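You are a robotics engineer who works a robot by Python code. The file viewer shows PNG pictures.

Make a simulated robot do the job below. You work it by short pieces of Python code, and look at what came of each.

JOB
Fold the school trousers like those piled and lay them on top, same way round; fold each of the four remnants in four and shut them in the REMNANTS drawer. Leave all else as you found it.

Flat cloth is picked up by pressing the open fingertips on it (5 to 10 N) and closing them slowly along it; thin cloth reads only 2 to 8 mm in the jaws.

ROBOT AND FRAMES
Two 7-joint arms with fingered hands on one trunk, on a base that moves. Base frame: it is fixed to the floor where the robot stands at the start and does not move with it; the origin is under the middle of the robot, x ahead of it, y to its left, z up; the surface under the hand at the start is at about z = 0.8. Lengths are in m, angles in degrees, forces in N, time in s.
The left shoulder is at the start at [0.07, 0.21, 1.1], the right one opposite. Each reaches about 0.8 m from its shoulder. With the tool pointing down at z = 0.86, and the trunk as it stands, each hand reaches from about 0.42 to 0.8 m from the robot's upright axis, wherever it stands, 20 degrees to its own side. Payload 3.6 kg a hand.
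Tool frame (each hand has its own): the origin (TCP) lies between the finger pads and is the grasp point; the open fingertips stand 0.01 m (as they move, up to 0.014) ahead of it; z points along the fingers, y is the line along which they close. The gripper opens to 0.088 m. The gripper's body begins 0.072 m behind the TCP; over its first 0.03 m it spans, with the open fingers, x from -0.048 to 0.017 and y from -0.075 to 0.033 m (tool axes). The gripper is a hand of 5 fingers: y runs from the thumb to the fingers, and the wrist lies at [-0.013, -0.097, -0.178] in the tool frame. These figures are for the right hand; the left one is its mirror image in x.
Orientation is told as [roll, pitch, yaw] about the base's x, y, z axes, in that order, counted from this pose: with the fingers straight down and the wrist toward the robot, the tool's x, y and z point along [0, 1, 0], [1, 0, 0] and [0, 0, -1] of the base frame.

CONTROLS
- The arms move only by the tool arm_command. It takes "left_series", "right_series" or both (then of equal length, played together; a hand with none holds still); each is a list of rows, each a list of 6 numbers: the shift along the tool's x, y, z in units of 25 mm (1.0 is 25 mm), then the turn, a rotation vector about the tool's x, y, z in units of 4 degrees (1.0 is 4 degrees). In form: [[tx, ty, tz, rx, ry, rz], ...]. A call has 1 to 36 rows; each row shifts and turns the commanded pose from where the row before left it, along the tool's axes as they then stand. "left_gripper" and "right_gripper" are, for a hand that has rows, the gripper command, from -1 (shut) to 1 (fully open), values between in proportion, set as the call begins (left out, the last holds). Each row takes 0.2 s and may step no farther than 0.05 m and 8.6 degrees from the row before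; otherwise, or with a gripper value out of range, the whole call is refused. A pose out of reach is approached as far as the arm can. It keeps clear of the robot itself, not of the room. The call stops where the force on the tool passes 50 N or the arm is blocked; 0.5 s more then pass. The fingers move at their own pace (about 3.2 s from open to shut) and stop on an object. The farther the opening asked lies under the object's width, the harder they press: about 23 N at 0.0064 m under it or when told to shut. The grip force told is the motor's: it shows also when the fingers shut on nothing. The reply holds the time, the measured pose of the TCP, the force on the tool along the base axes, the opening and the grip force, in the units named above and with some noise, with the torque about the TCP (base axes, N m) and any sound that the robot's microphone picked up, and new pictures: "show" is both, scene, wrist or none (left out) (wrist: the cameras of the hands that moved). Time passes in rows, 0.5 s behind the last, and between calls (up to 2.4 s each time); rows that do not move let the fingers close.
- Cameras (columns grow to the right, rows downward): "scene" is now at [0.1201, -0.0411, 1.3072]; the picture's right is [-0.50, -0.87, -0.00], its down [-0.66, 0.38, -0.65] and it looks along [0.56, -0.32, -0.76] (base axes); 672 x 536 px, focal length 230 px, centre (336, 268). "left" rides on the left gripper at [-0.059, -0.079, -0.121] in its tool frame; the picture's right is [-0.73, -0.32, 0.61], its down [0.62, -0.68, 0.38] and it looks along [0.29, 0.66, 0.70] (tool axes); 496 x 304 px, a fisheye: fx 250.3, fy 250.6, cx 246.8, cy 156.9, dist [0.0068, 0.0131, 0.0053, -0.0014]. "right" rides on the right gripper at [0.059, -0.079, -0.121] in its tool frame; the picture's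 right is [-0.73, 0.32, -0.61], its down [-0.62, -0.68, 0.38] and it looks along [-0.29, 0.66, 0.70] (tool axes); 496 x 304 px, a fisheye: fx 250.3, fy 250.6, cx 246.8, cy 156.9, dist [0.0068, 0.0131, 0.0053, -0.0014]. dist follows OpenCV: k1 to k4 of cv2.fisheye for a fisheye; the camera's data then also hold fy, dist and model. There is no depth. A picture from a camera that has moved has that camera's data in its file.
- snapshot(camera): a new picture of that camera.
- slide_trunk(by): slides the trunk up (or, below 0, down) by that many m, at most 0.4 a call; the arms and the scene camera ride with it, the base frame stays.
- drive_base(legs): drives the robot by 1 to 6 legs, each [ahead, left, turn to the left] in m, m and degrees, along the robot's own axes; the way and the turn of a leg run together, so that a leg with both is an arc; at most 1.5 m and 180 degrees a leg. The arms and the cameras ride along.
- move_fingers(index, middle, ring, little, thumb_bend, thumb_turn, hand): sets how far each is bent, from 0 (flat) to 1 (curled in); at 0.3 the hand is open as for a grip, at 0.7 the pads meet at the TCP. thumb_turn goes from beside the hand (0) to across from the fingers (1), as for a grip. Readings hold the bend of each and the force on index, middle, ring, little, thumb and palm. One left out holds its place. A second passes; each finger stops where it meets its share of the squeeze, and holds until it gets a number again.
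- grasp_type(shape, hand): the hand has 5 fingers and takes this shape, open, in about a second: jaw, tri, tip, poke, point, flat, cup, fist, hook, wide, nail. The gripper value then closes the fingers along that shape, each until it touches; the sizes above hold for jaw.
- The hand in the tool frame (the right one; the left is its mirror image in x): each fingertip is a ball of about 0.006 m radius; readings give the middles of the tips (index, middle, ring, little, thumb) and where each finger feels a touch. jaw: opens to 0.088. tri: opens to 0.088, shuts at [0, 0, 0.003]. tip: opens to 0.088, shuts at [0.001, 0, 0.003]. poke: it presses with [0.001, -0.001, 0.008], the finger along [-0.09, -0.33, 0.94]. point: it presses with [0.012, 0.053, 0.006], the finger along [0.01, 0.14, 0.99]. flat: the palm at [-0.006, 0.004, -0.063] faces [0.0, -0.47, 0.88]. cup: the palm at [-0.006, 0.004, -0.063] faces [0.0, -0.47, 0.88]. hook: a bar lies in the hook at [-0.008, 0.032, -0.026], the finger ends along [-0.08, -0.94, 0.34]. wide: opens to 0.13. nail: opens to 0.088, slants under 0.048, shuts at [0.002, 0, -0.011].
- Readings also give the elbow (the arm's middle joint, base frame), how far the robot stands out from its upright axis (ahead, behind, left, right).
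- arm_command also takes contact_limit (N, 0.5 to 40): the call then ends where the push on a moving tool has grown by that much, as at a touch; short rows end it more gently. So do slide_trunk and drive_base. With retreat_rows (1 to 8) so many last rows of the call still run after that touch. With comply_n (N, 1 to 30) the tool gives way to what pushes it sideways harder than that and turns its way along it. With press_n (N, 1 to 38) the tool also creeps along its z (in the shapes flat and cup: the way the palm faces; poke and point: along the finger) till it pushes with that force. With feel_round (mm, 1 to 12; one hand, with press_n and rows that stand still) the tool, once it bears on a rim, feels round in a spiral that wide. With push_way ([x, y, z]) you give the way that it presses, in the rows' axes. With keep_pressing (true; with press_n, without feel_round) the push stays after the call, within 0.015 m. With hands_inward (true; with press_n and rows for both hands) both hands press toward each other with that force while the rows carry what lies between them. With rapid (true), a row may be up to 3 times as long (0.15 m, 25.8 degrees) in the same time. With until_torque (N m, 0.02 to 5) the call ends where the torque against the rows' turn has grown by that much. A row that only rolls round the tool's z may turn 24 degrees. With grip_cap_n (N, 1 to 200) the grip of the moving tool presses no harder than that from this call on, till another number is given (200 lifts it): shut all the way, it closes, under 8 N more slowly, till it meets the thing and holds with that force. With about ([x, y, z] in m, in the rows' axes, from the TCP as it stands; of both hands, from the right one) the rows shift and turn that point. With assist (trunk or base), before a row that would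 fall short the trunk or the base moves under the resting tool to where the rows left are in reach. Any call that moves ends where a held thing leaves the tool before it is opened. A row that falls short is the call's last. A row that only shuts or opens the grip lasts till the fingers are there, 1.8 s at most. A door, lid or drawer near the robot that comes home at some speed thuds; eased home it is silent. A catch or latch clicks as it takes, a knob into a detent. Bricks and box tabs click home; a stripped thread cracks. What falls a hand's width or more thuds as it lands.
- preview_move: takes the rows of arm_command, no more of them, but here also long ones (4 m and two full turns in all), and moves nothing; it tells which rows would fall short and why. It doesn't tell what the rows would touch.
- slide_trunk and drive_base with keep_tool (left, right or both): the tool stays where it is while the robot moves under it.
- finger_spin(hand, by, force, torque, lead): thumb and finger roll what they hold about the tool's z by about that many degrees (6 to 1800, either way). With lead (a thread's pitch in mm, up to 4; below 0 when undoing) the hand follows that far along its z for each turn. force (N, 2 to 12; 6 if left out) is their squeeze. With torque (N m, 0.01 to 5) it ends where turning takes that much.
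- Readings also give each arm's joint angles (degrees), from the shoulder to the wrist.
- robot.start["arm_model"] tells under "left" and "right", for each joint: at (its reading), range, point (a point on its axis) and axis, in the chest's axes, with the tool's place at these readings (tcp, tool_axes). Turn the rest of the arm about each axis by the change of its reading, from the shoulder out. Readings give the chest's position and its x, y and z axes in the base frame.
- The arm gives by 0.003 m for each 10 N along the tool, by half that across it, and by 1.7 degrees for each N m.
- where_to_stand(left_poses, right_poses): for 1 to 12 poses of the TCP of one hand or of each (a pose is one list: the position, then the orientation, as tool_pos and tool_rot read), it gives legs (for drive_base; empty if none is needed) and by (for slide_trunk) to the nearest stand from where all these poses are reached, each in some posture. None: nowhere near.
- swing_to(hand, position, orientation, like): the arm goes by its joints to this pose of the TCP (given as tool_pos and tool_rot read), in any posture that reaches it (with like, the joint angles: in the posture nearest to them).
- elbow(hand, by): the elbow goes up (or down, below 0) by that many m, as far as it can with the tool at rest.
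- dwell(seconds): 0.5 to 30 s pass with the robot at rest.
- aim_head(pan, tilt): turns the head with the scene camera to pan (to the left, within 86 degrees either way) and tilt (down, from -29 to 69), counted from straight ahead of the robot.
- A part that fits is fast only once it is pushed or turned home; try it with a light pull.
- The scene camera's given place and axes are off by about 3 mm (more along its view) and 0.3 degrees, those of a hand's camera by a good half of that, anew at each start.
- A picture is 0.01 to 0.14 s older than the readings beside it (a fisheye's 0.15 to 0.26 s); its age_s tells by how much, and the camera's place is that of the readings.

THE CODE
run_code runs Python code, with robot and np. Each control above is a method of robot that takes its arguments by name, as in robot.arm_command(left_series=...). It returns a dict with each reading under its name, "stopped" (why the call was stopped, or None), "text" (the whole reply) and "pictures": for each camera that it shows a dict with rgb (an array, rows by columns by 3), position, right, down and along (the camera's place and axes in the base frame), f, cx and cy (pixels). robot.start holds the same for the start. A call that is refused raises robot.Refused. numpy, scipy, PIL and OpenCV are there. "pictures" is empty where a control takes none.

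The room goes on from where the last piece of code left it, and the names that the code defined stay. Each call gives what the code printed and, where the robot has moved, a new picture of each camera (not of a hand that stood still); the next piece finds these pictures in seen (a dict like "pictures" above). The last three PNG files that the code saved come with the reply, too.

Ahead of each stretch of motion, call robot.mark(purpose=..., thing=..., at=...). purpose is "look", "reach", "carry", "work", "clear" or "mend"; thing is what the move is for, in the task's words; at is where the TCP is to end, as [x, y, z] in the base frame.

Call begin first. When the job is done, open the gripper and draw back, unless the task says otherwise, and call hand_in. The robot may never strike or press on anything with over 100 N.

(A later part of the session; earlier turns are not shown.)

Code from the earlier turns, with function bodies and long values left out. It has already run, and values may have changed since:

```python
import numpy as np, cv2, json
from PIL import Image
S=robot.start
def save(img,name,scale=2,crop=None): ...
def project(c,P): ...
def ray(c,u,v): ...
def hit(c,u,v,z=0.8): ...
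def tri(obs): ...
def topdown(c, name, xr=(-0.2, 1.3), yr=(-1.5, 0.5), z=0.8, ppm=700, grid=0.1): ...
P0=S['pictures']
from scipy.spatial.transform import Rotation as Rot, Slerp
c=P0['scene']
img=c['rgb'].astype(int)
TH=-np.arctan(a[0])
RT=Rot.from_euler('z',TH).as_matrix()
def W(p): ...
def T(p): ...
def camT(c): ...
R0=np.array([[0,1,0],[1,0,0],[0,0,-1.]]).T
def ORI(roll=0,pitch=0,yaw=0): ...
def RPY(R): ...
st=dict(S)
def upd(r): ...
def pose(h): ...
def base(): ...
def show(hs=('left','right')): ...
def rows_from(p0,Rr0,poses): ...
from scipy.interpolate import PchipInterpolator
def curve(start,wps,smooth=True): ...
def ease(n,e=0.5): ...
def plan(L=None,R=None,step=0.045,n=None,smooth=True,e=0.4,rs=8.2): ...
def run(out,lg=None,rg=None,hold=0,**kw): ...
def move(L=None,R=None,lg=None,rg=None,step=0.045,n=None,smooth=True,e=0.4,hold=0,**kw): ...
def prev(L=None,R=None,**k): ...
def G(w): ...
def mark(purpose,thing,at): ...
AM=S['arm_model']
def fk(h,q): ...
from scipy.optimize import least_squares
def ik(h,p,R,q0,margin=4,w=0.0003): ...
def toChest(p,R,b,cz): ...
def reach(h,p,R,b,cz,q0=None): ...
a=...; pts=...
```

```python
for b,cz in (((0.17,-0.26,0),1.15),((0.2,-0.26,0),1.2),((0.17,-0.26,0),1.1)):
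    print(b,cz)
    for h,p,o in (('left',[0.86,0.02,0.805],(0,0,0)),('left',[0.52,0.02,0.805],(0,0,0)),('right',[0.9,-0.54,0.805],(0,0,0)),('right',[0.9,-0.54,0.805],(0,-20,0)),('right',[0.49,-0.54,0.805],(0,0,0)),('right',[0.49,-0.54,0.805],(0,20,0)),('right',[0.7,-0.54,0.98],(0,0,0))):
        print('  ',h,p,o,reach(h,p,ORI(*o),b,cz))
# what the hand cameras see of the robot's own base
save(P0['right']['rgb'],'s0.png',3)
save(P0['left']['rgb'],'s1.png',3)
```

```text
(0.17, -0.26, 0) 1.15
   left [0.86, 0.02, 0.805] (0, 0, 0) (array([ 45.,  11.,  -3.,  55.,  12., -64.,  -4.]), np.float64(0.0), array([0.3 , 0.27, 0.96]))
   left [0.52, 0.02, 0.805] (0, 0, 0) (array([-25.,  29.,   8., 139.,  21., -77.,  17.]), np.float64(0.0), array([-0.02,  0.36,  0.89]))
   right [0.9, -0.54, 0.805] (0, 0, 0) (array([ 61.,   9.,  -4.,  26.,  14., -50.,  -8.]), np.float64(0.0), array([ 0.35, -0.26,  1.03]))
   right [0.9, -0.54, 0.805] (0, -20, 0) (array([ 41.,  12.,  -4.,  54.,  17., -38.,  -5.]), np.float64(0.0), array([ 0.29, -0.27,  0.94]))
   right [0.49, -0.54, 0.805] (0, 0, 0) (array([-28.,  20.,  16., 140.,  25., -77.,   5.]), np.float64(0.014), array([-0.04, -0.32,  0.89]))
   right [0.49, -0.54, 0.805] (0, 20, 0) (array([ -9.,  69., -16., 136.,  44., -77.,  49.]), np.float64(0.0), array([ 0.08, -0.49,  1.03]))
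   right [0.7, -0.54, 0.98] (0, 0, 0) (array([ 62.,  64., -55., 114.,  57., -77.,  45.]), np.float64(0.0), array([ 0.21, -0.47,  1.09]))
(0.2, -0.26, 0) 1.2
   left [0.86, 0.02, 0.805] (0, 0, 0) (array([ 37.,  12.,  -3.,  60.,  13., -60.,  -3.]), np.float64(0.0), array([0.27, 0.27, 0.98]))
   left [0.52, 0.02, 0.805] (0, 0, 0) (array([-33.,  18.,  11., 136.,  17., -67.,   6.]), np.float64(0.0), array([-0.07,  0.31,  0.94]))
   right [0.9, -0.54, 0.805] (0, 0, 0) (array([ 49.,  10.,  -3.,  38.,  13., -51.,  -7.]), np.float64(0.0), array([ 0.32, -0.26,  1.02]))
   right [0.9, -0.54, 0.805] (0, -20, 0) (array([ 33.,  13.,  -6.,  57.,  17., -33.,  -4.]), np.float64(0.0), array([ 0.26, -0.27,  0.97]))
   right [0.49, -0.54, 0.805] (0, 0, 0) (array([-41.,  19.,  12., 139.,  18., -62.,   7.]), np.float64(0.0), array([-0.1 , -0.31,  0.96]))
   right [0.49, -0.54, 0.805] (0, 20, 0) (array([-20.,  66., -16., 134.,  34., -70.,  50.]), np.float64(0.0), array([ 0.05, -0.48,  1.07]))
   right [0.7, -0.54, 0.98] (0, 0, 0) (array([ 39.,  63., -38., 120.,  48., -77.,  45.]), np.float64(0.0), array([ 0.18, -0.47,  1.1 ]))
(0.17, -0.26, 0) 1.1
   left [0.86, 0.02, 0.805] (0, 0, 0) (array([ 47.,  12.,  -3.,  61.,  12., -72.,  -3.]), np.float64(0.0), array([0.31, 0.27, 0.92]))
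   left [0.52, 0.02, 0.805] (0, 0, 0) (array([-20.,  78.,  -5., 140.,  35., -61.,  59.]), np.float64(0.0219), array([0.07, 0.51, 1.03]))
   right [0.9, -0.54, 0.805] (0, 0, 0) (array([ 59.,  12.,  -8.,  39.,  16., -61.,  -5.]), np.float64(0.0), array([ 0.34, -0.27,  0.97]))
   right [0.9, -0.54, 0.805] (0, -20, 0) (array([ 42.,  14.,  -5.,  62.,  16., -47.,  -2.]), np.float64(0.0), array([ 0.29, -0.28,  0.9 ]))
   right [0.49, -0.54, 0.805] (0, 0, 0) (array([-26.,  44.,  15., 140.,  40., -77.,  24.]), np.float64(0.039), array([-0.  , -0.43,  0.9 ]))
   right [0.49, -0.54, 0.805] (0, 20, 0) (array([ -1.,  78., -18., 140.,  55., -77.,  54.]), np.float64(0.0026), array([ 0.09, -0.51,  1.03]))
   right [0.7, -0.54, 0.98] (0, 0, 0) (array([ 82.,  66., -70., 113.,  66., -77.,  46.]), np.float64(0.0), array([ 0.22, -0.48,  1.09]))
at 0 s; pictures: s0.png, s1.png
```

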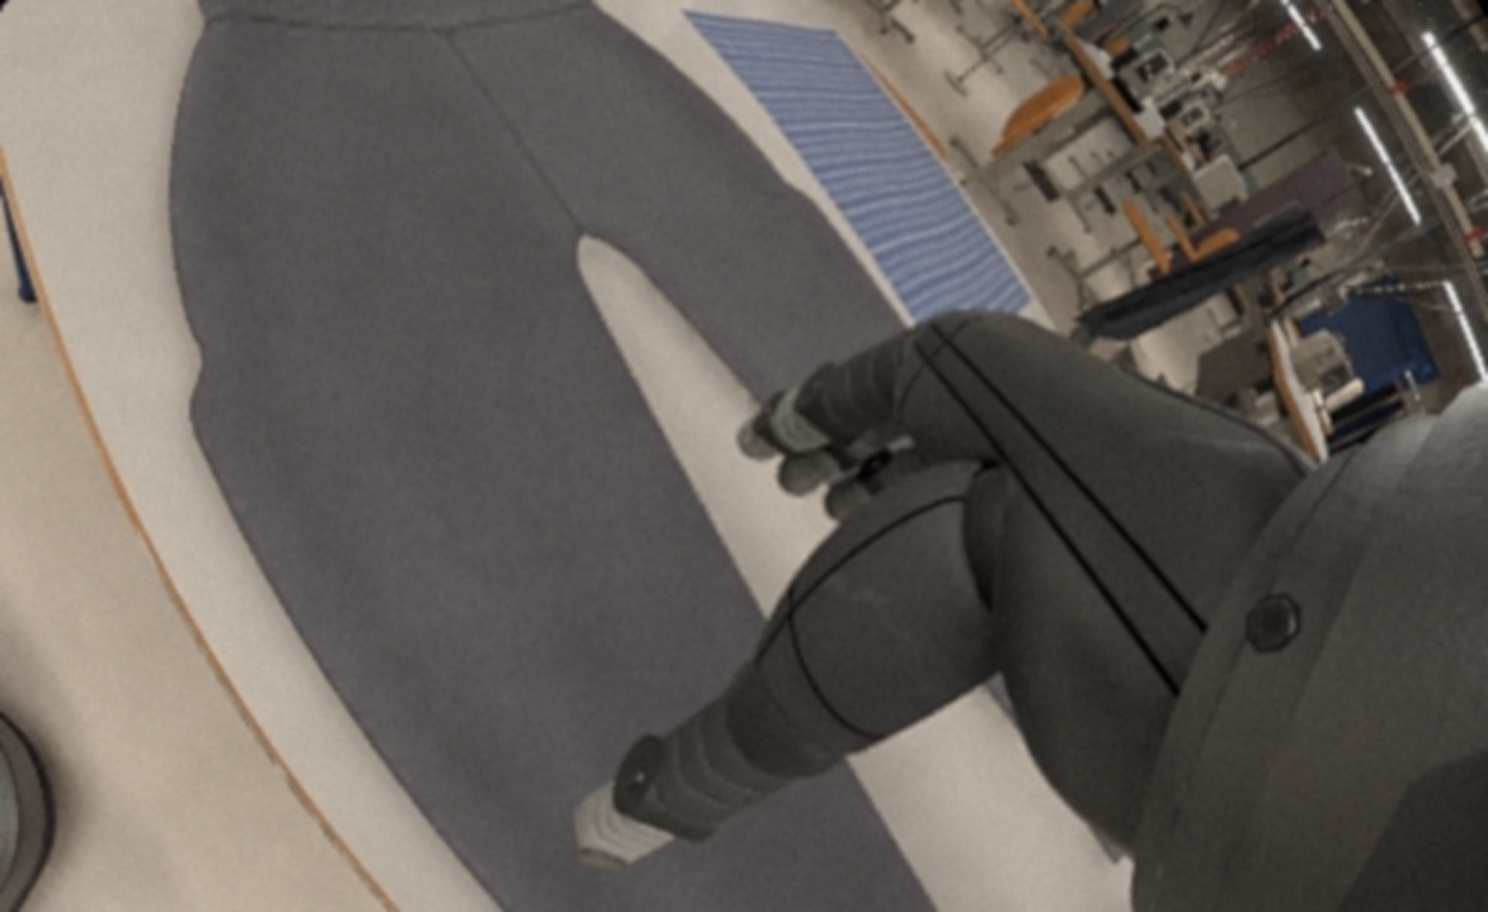

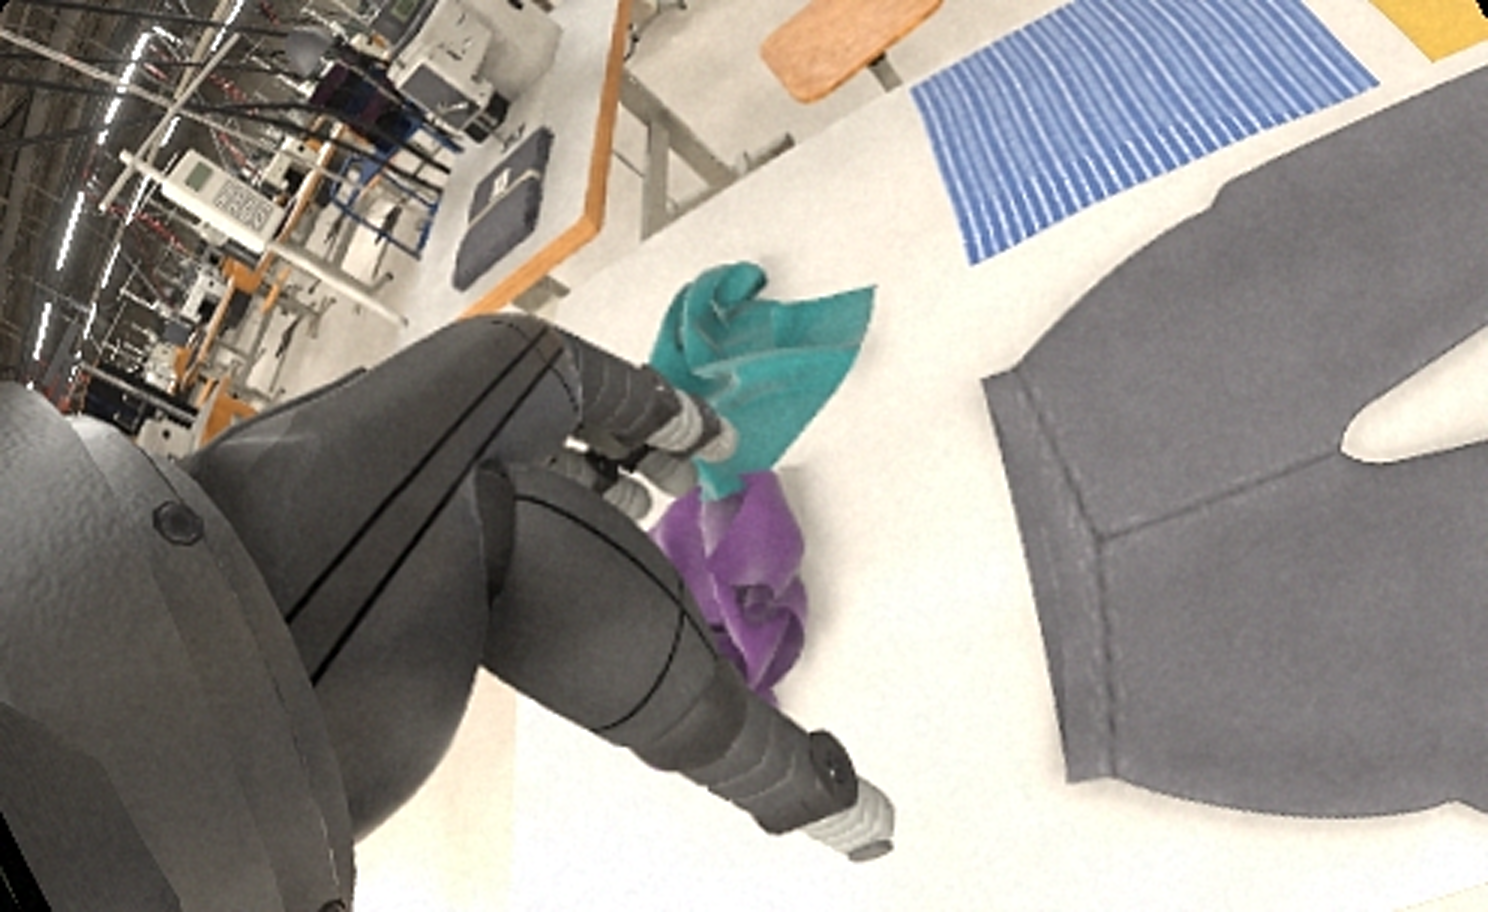

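```python
def drive_to(u,v,hd=0,**kw):
    b=base(); a=np.radians(b[2]); d=np.array([u-b[0],v-b[1]]); turn=hd-b[2]
    t=np.radians(turn)
    loc=np.array([[np.cos(a),np.sin(a)],[-np.sin(a),np.cos(a)]])@d
    if abs(t)>1e-4:
        M=np.array([[np.sin(t),-(1-np.cos(t))],[1-np.cos(t),np.sin(t)]])/t
        loc=np.linalg.solve(M,loc)
    return upd(robot.drive_base(legs=[[float(loc[0]),float(loc[1]),float(turn)]],**kw))
def swing(h,p,R,like=None):
    a=dict(hand=h,position=[float(x) for x in W(p)],orientation=[float(x) for x in RPY(RT@R)])
    if like is not None: a['like']=[float(x) for x in like]
    return upd(robot.swing_to(**a))
mark('reach','school trousers',[0.72,0.02,0.97])
upd(robot.slide_trunk(by=0.1))
for h,s in (('left',1),('right',-1)):
    pb=np.array([0.55,0.28*s,0.97]); Rb=ORI(0,-15,0)
    q,e,el=reach(h,pb,Rb,(0,0,0),1.2); print(q,e,el)
    mark('reach','school trousers',T(pb))
    r=swing(h,T(pb),RT.T@Rb,q)
show()
mark('reach','school trousers',[0.72,0.02,0.97])
r=drive_to(0.16,-0.26,0); show(); print(r['text'])
```

```text
[ 18.  34.  -7. 117.  24. -77.  21.] 0.0 [0.18 0.38 0.97]
[ 18.  33.  -6. 117.  24. -77.  19.] 0.0 [ 0.17 -0.37  0.96]
t 8.4 stopped None base [-0.     0.    20.849] chest z 1.1998
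  left [0.4152 0.4577 0.9694] [ -0.  -15.   20.8] F [ 0.  -1.2  0. ] open 0.0878 grip 0.0 ff [0.1, 0.0, 0.0, 0.0, 0.0, 0.1] q [21.2, 47.3, -17.7, 117.9, 28.1, -70.8, 33.9]
  right [ 0.6132 -0.066   0.9702] [  0.1 -14.9  20.7] F [-0.2 -0.8 -0.3] open 0.0877 grip 0.1 ff [0.0, 0.0, 0.0, 0.1, 0.0, 0.1] q [21.2, 47.5, -17.7, 118.2, 28.3, -71.1, 34.2]
t 10.9 stopped None base [ 0.162 -0.262 -0.051] chest z 1.1998
  left [0.7133 0.0167 0.9694] [  0.  -15.   -0.1] F [-0.3 -0.6  0.1] open 0.0878 grip 0.1 ff [0.0, 0.0, 0.1, 0.1, 0.1, 0.0] q [21.3, 47.3, -17.7, 117.9, 28.1, -70.8, 33.8]
  right [ 0.7116 -0.5435  0.9695] [  0.1 -14.8  -0.2] F [-0.   0.3 -0.6] open 0.0877 grip 0.0 ff [0.0, 0.0, 0.1, 0.0, 0.0, 0.0] q [21.3, 47.5, -17.7, 118.1, 28.3, -71.1, 34.1]
time: 10.9
left_tool_pos: [0.6725, -0.2383, 0.9694]
left_tool_rot: [0.0, -15.0, -20.9]
left_force: [-0.5, -0.5, 0.1]
left_wrist_torque: [0.05, -0.06, 0.06]
left_opening: 0.0878
left_grasp_force: 0.1
left_shape: jaw
left_bend: [0.3, 0.3, 0.3, 0.3, 0.3, 0.97]
left_finger forces: [0.0, 0.0, 0.1, 0.1, 0.1, 0.0]
left_fingertips: [[-0.0052, 0.0483, 0.001], [0.0093, 0.05, 0.0031], [0.0231, 0.0504, 0.0004], [0.0365, 0.0487, -0.0169], [0.0002, -0.0502, 0.0012]]
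left_joint angles: [21.3, 47.3, -17.7, 117.9, 28.1, -70.8, 33.8]
left_elbow: [0.373, 0.037, 1.01]
right_tool_pos: [0.4716, -0.7612, 0.9695]
right_tool_rot: [0.1, -14.8, -21.0]
right_force: [0.1, 0.3, -0.6]
right_wrist_torque: [-0.02, -0.03, -0.06]
right_opening: 0.0877
right_grasp_force: 0.0
right_shape: jaw
right_bend: [0.3, 0.3, 0.3, 0.3, 0.3, 0.97]
right_finger forces: [0.0, 0.0, 0.1, 0.0, 0.0, 0.0]
right_fingertips: [[0.0047, 0.0486, 0.0015], [-0.0089, 0.0495, 0.0029], [-0.0226, 0.0506, 0.0003], [-0.0361, 0.0477, -0.0166], [0.0007, -0.0496, 0.0004]]
right_joint angles: [21.3, 47.5, -17.7, 118.1, 28.3, -71.1, 34.1]
right_elbow: [0.066, -0.767, 1.011]
trunk travel left (down, up): [-0.736, 0.204]
robot x, y, heading: [0.0578, -0.3022, -20.9]
stands out: [0.61, 0.27, 0.51, 0.51]
chest position: [0.0603, -0.3044, 1.1998]
chest axes: [[0.9342, -0.3567, -0.0026], [0.3567, 0.9342, 0.0009], [0.0021, -0.0018, 1.0]]
head pan, tilt: [-30.0, 49.4]
at 11 s; pictures: scene, right, left
```

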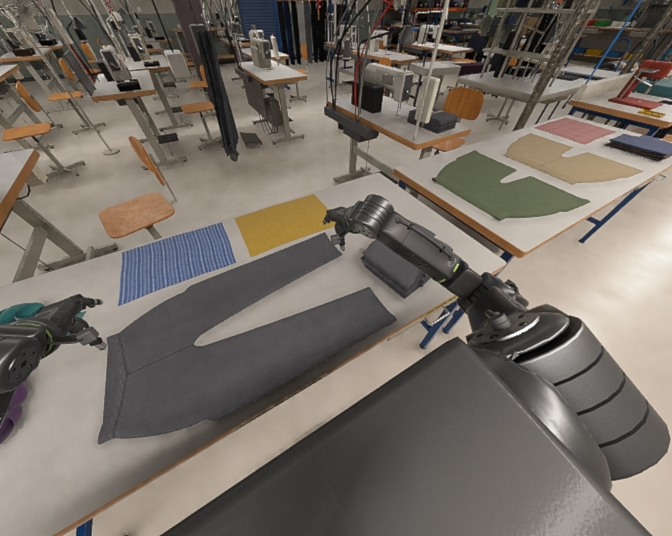

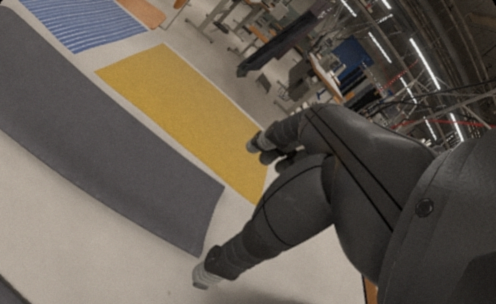

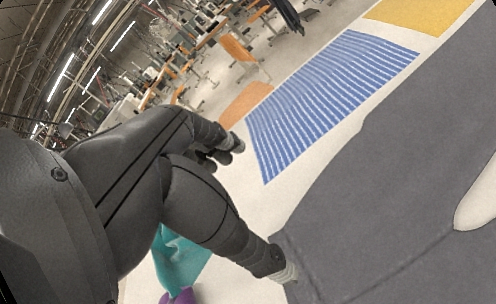

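```python
def snap(cam='scene'):
    r=robot.snapshot(camera=cam); return camT(r['pictures'][cam])
cs=camT(seen['scene']); cl=camT(seen['left']); cr=camT(seen['right'])
print(cs['position'])
topdown(cs,'t0.png',xr=(0.35,1.3),yr=(-1.2,0.4),ppm=950)
topdown(cr,'t1.png',xr=(0.55,1.3),yr=(-0.8,0.0),ppm=950)
topdown(cl,'t2.png',xr=(0.55,1.3),yr=(-0.5,0.3),ppm=950)
```

```text
[ 0.28240149 -0.30206986  1.4071    ]
at 11 s; pictures: t0.png, t1.png, t2.png
```

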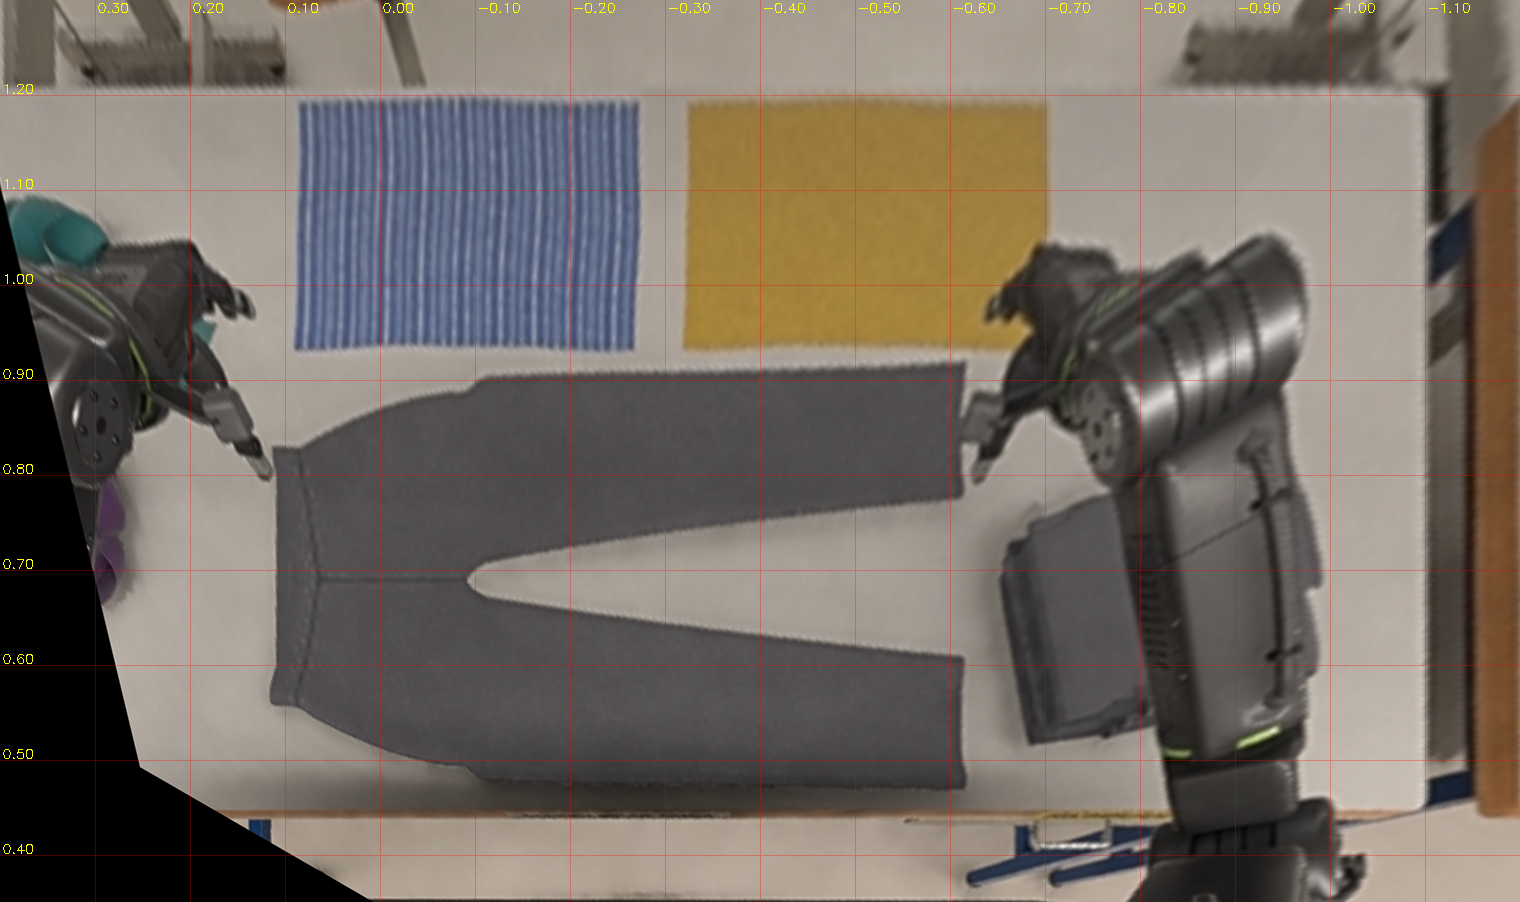

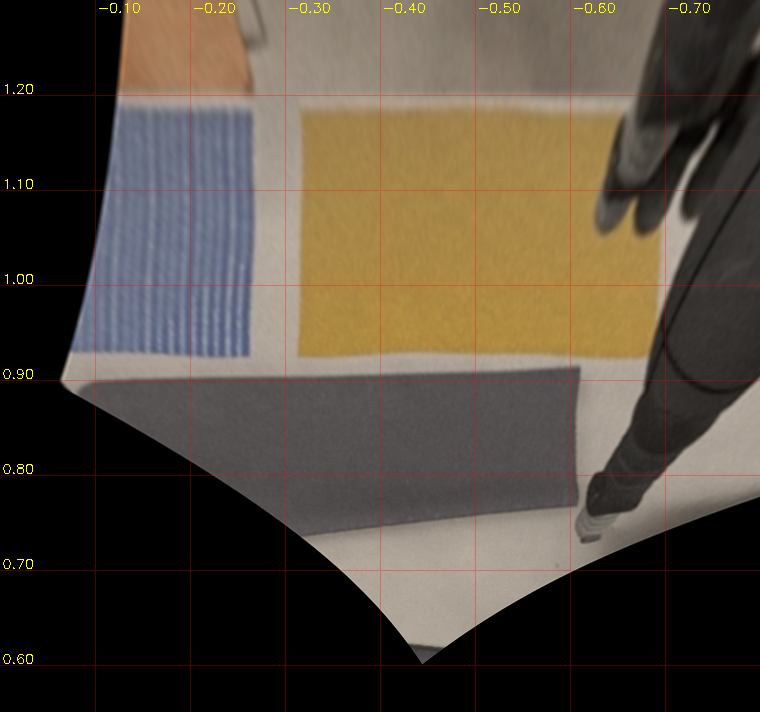

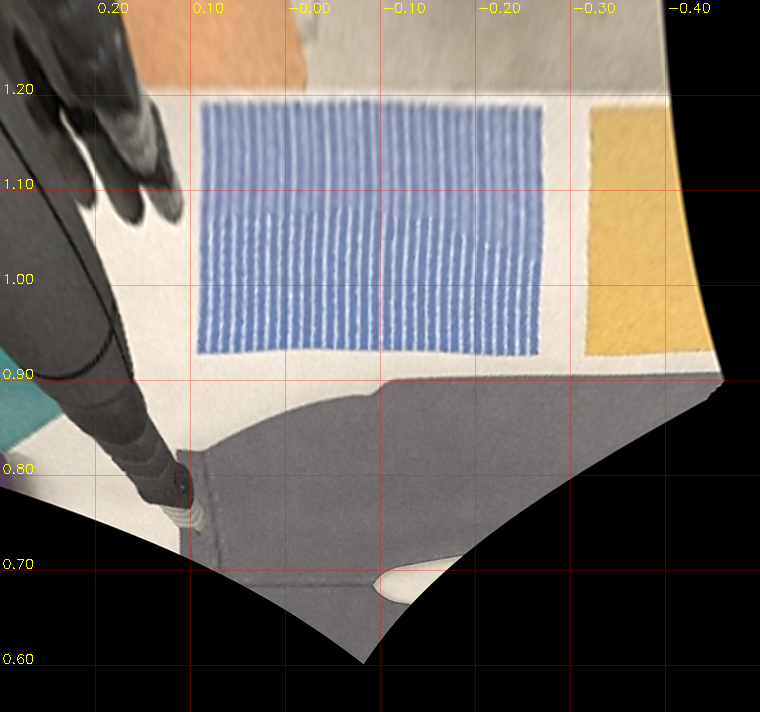

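```python
c0=camT(P0['scene'])
print('left leg foot',hit(c0,220,392,0.0))
mark('reach','school trousers',[0.88,-0.56,0.84])
drive_to(0.20,-0.262,0)
prev(L=[([0.826,0.025,0.84],ORI())],R=[([0.879,-0.56,0.84],ORI())])
move(L=[([0.826,0.025,0.84],ORI())],R=[([0.879,-0.56,0.84],ORI())],lg=G(0.044),rg=G(0.044),step=0.03,hold=2)
show(); print(st['left_fingertips'],st['right_fingertips'])
cs=snap()
save(cs['rgb'],'s0.png',8,(350,205,490,320))
```

```text
left leg foot [0.49652893 0.54776185 0.        ]
5 rows: every row is in reach
left fingertips at the last pose, as now bent (base frame): [[0.824, -0.292, 0.839], [0.83, -0.28, 0.838], [0.834, -0.267, 0.841], [0.837, -0.254, 0.857], [0.733, -0.252, 0.84]]
right fingertips at the last pose, as now bent (base frame): [[0.67, -0.849, 0.839], [0.666, -0.862, 0.838], [0.661, -0.876, 0.841], [0.654, -0.887, 0.857], [0.575, -0.818, 0.839]]
t 15.5 stopped None base [ 0.199 -0.262 -0.151] chest z 1.1998
  left [0.8247 0.0248 0.8401] [-0.1 -0.2 -0.2] F [-0.2  0.6  0.2] open 0.0445 grip 0.0 ff [0.0, 0.0, 0.1, 0.0, 0.1, 0.1] q [34.3, 33.6, -28.7, 79.8, 31.2, -62.9, 19.3]
  right [ 0.8787 -0.5605  0.84  ] [-0.1 -0.1  0.1] F [-0.6  0.3  0.4] open 0.043 grip 0.0 ff [0.1, 0.0, 0.0, 0.0, 0.0, 0.0] q [45.5, 27.3, -30.6, 59.3, 33.5, -57.1, 10.4]
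[[-0.0055, 0.0281, 0.0034], [0.009, 0.0278, 0.0029], [0.0227, 0.0294, -0.0006], [0.0357, 0.0301, -0.0089], [0.0007, -0.0282, 0.0018]] [[0.0043, 0.0276, 0.004], [-0.0089, 0.0267, 0.0029], [-0.0229, 0.0289, -0.0002], [-0.0363, 0.0303, -0.0105], [-0.0001, -0.0278, 0.0028]]
at 15 s; pictures: scene, right, left, s0.png
```

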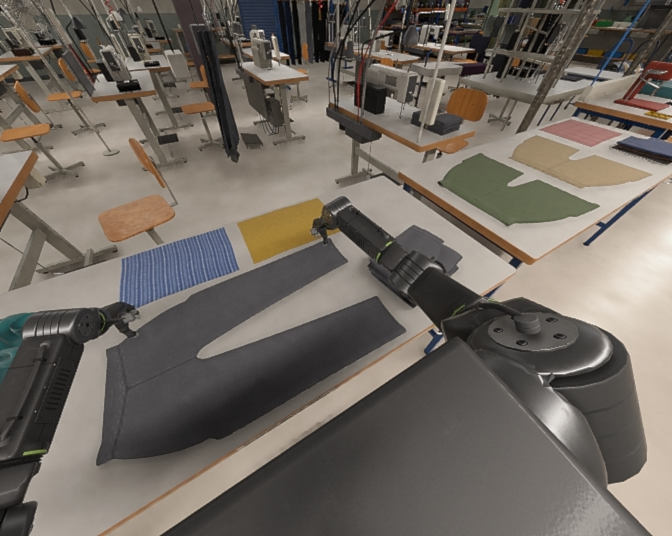

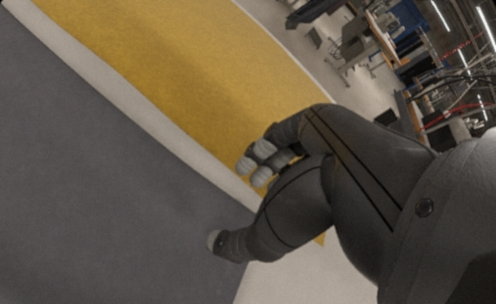

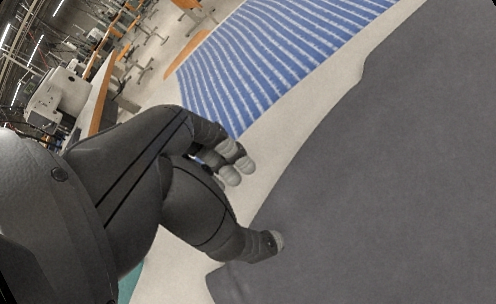

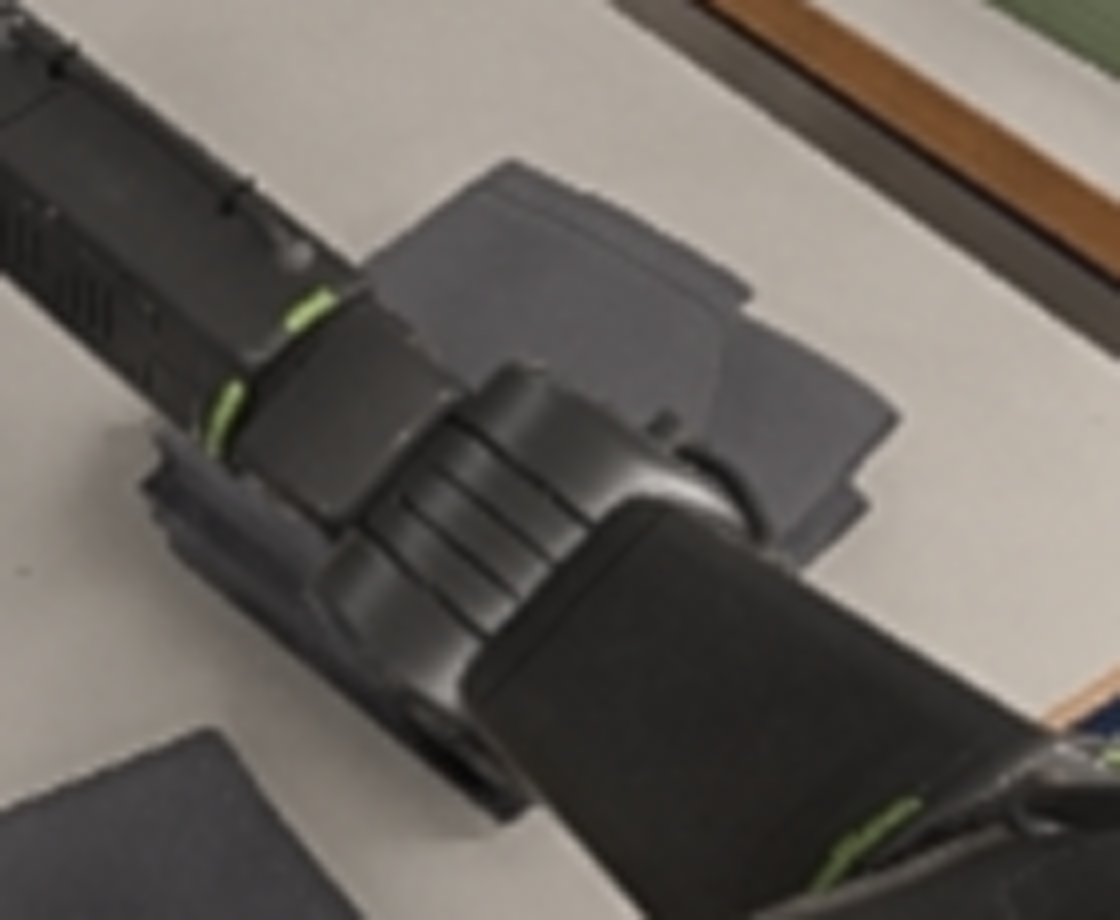

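```python
def tips(h):
    p,R=pose(h); return np.array([p+R@np.array(t) for t in st[h+'_fingertips']])
def overlay(c,pts,name,scale=3,crop=None,col=(255,0,0)):
    im=cv2.resize(c['rgb'],None,fx=scale,fy=scale,interpolation=cv2.INTER_CUBIC)
    for p in pts:
        uv=(project(c,p)+0.5)*scale-0.5; cv2.circle(im,(int(uv[0]),int(uv[1])),4,col,1)
    if crop: x0,y0,x1,y1=[int(a*scale) for a in crop]; im=im[y0:y1,x0:x1]
    if name: Image.fromarray(im).save(name)
    return im
ims=[]
for h in('left','right'):
    c=snap(h); t=tips(h); g=t.copy(); g[:,2]=0.803
    ims.append(overlay(c,list(t)+list(g),None,3,(120,80,380,300)))
    print(np.round(t,3))
Image.fromarray(np.hstack(ims)).save('s0.png')
```

```text
[[0.853 0.019 0.837]
 [0.852 0.034 0.837]
 [0.854 0.047 0.841]
 [0.855 0.06  0.849]
 [0.796 0.026 0.838]]
[[ 0.906 -0.556  0.836]
 [ 0.905 -0.569  0.837]
 [ 0.908 -0.583  0.84 ]
 [ 0.909 -0.597  0.851]
 [ 0.851 -0.561  0.837]]
at 15 s; pictures: s0.png
```

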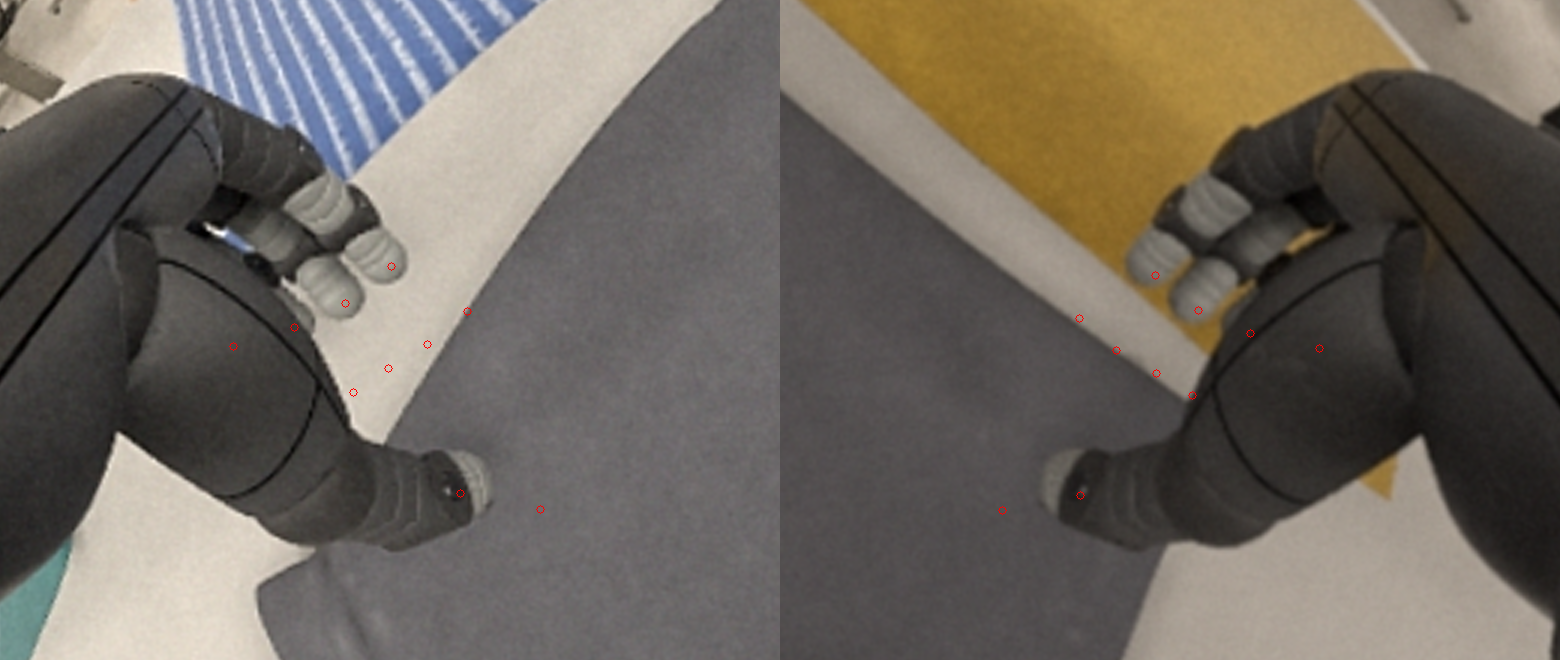

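```python
mark('reach','school trousers',[0.870,-0.56,0.812])
move(L=[([0.813,0.023,0.822],ORI())],R=[([0.870,-0.56,0.822],ORI())],step=0.015)
r=upd(robot.arm_command(left_series=[[0]*6]*5,right_series=[[0]*6]*5,press_n=7))
show(); print(r['text'][:300])
```

```text
t 18.4 stopped None base [ 0.199 -0.262 -0.151] chest z 1.1999
  left [0.8125 0.0234 0.8113] [0.1 0.1 0.2] F [0.3 0.1 5. ] open 0.0443 grip 0.0 ff [0.0, 0.0, 0.1, 0.0, 0.1, 0.0] q [31.2, 33.1, -29.0, 79.1, 29.2, -59.9, 20.4]
  right [ 0.8704 -0.56    0.8112] [ 0.  -0.1 -0.4] F [-0.6  0.2  5.3] open 0.0436 grip 0.0 ff [0.0, 0.0, 0.0, 0.0, 0.0, 0.0] q [43.1, 26.5, -30.7, 57.5, 32.4, -53.5, 10.8]
time: 18.4
left_tool_pos: [0.7676, -0.2673, 0.8113]
left_tool_rot: [0.1, 0.1, -20.6]
left_force: [0.3, 0.0, 5.0]
left_mean force: [0.2, 0.01, 1.6]
left_wrist_torque: [0.02, 0.07, 0.0]
left_opening: 0.0443
left_grasp_force: 0.0
left_shape: jaw
left_bend: [0.5, 0.5, 0.5, 0.5, 0.51, 1.0]
left_finger fo
at 18 s; pictures: scene, right, left
```

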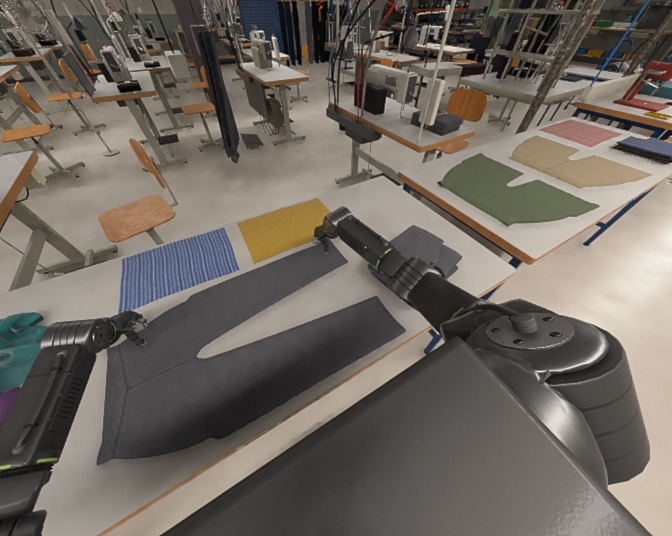

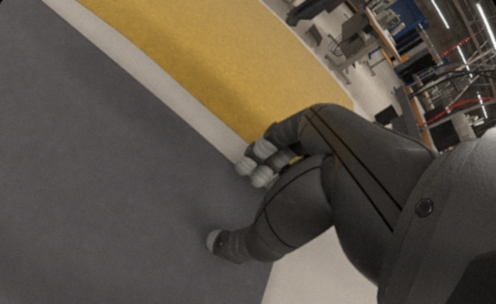

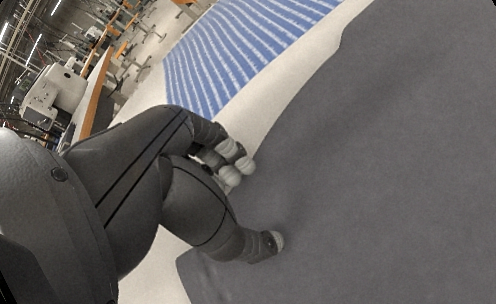

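```python
mark('work','school trousers',[0.870,-0.56,0.811])
r=upd(robot.arm_command(left_series=[[0]*6]*10,right_series=[[0]*6]*10,press_n=7,left_gripper=-1,right_gripper=-1))
show(); print(st['left_fingertips'],st['right_fingertips'])
def hands(name='s0.png',hs=('left','right'),scale=3,crop=(120,60,380,300)):
    Image.fromarray(np.hstack([overlay(snap(h),[],None,scale,crop) for h in hs])).save(name)
hands()
```

```text
t 22.5 stopped None base [ 0.199 -0.262 -0.151] chest z 1.1999
  left [0.8128 0.0229 0.8119] [0.1 0.  0.3] F [ 0.2 -1.5  7.3] open 0.0 grip 23.1 ff [0.1, 0.0, 0.0, 0.0, 0.0, 0.1] q [31.4, 33.0, -29.0, 78.9, 29.2, -59.8, 20.4]
  right [ 0.8697 -0.5594  0.8113] [ 0.  -0.2 -0.4] F [-1.9  0.8  6.6] open 0.0 grip 23.0 ff [0.0, 0.1, 0.1, 0.0, 0.0, 0.1] q [43.0, 26.4, -30.7, 57.5, 32.3, -53.5, 10.8]
[[-0.0055, 0.0008, 0.0034], [0.0094, -0.0003, 0.004], [0.0231, -0.001, 0.0001], [0.0367, 0.0002, -0.0101], [0.0006, -0.0131, 0.0034]] [[0.0053, 0.0004, 0.0034], [-0.0057, 0.0005, 0.0027], [-0.0226, -0.0018, 0.0017], [-0.0339, 0.0003, -0.0101], [0.001, -0.0121, 0.0011]]
at 23 s; pictures: scene, right, left, s0.png
```

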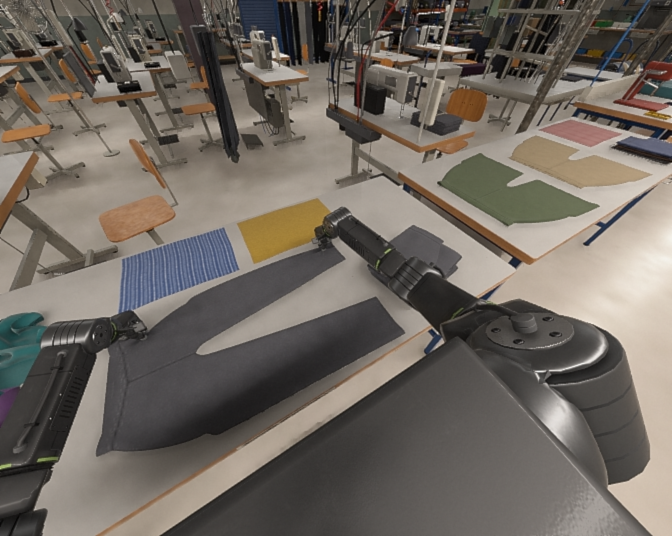

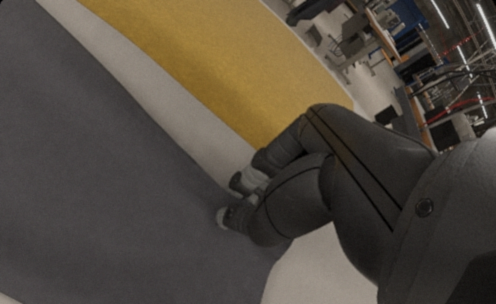

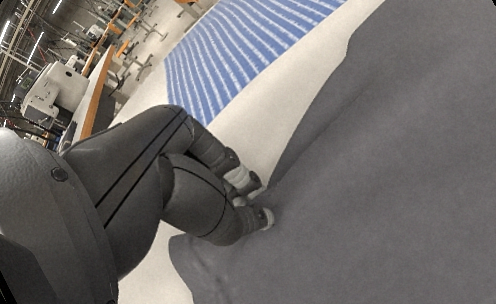

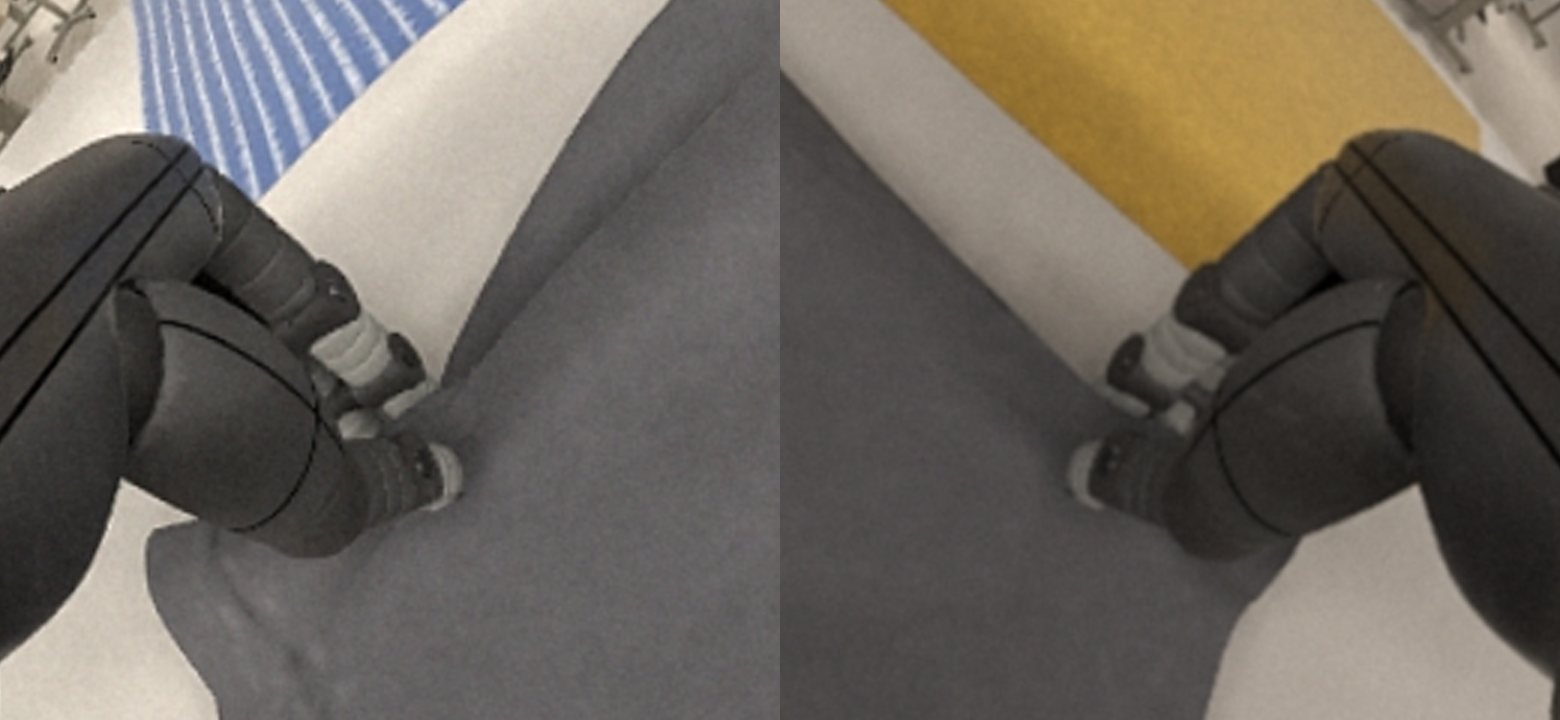

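```python
topdown(snap(),'t0.png',xr=(0.35,1.1),yr=(-0.8,0.3),ppm=1100)
mark('work','school trousers',[0.535,-0.56,0.825])
move(L=[([0.805,0.024,0.84],ORI()),([0.78,0.025,0.875],ORI(0,-5,0))],R=[([0.862,-0.561,0.845],ORI()),([0.82,-0.562,0.89],ORI(0,-5,0))],step=0.02)
show(); hands()
topdown(snap(),'t1.png',xr=(0.35,1.1),yr=(-0.8,0.3),ppm=1100)
```

```text
t 24.2 stopped None base [ 0.199 -0.262 -0.151] chest z 1.1998
  left [0.78   0.0244 0.8718] [ 0.1 -5.1 -0.1] F [ 0.2 -2.  -0.9] open 0.0 grip 23.5 ff [0.1, 0.1, 0.1, 0.1, 0.0, 0.1] q [24.6, 40.4, -24.2, 98.5, 28.9, -65.4, 26.4]
  right [ 0.8204 -0.5624  0.8861] [ 0.3 -4.6 -0.1] F [-0.2  2.6 -0.7] open 0.0 grip 23.0 ff [0.0, 0.1, 0.0, 0.1, 0.0, 0.1] q [33.1, 37.6, -25.4, 87.9, 32.2, -64.8, 20.5]
at 25 s; pictures: scene, right, left, t0.png, s0.png, t1.png
```

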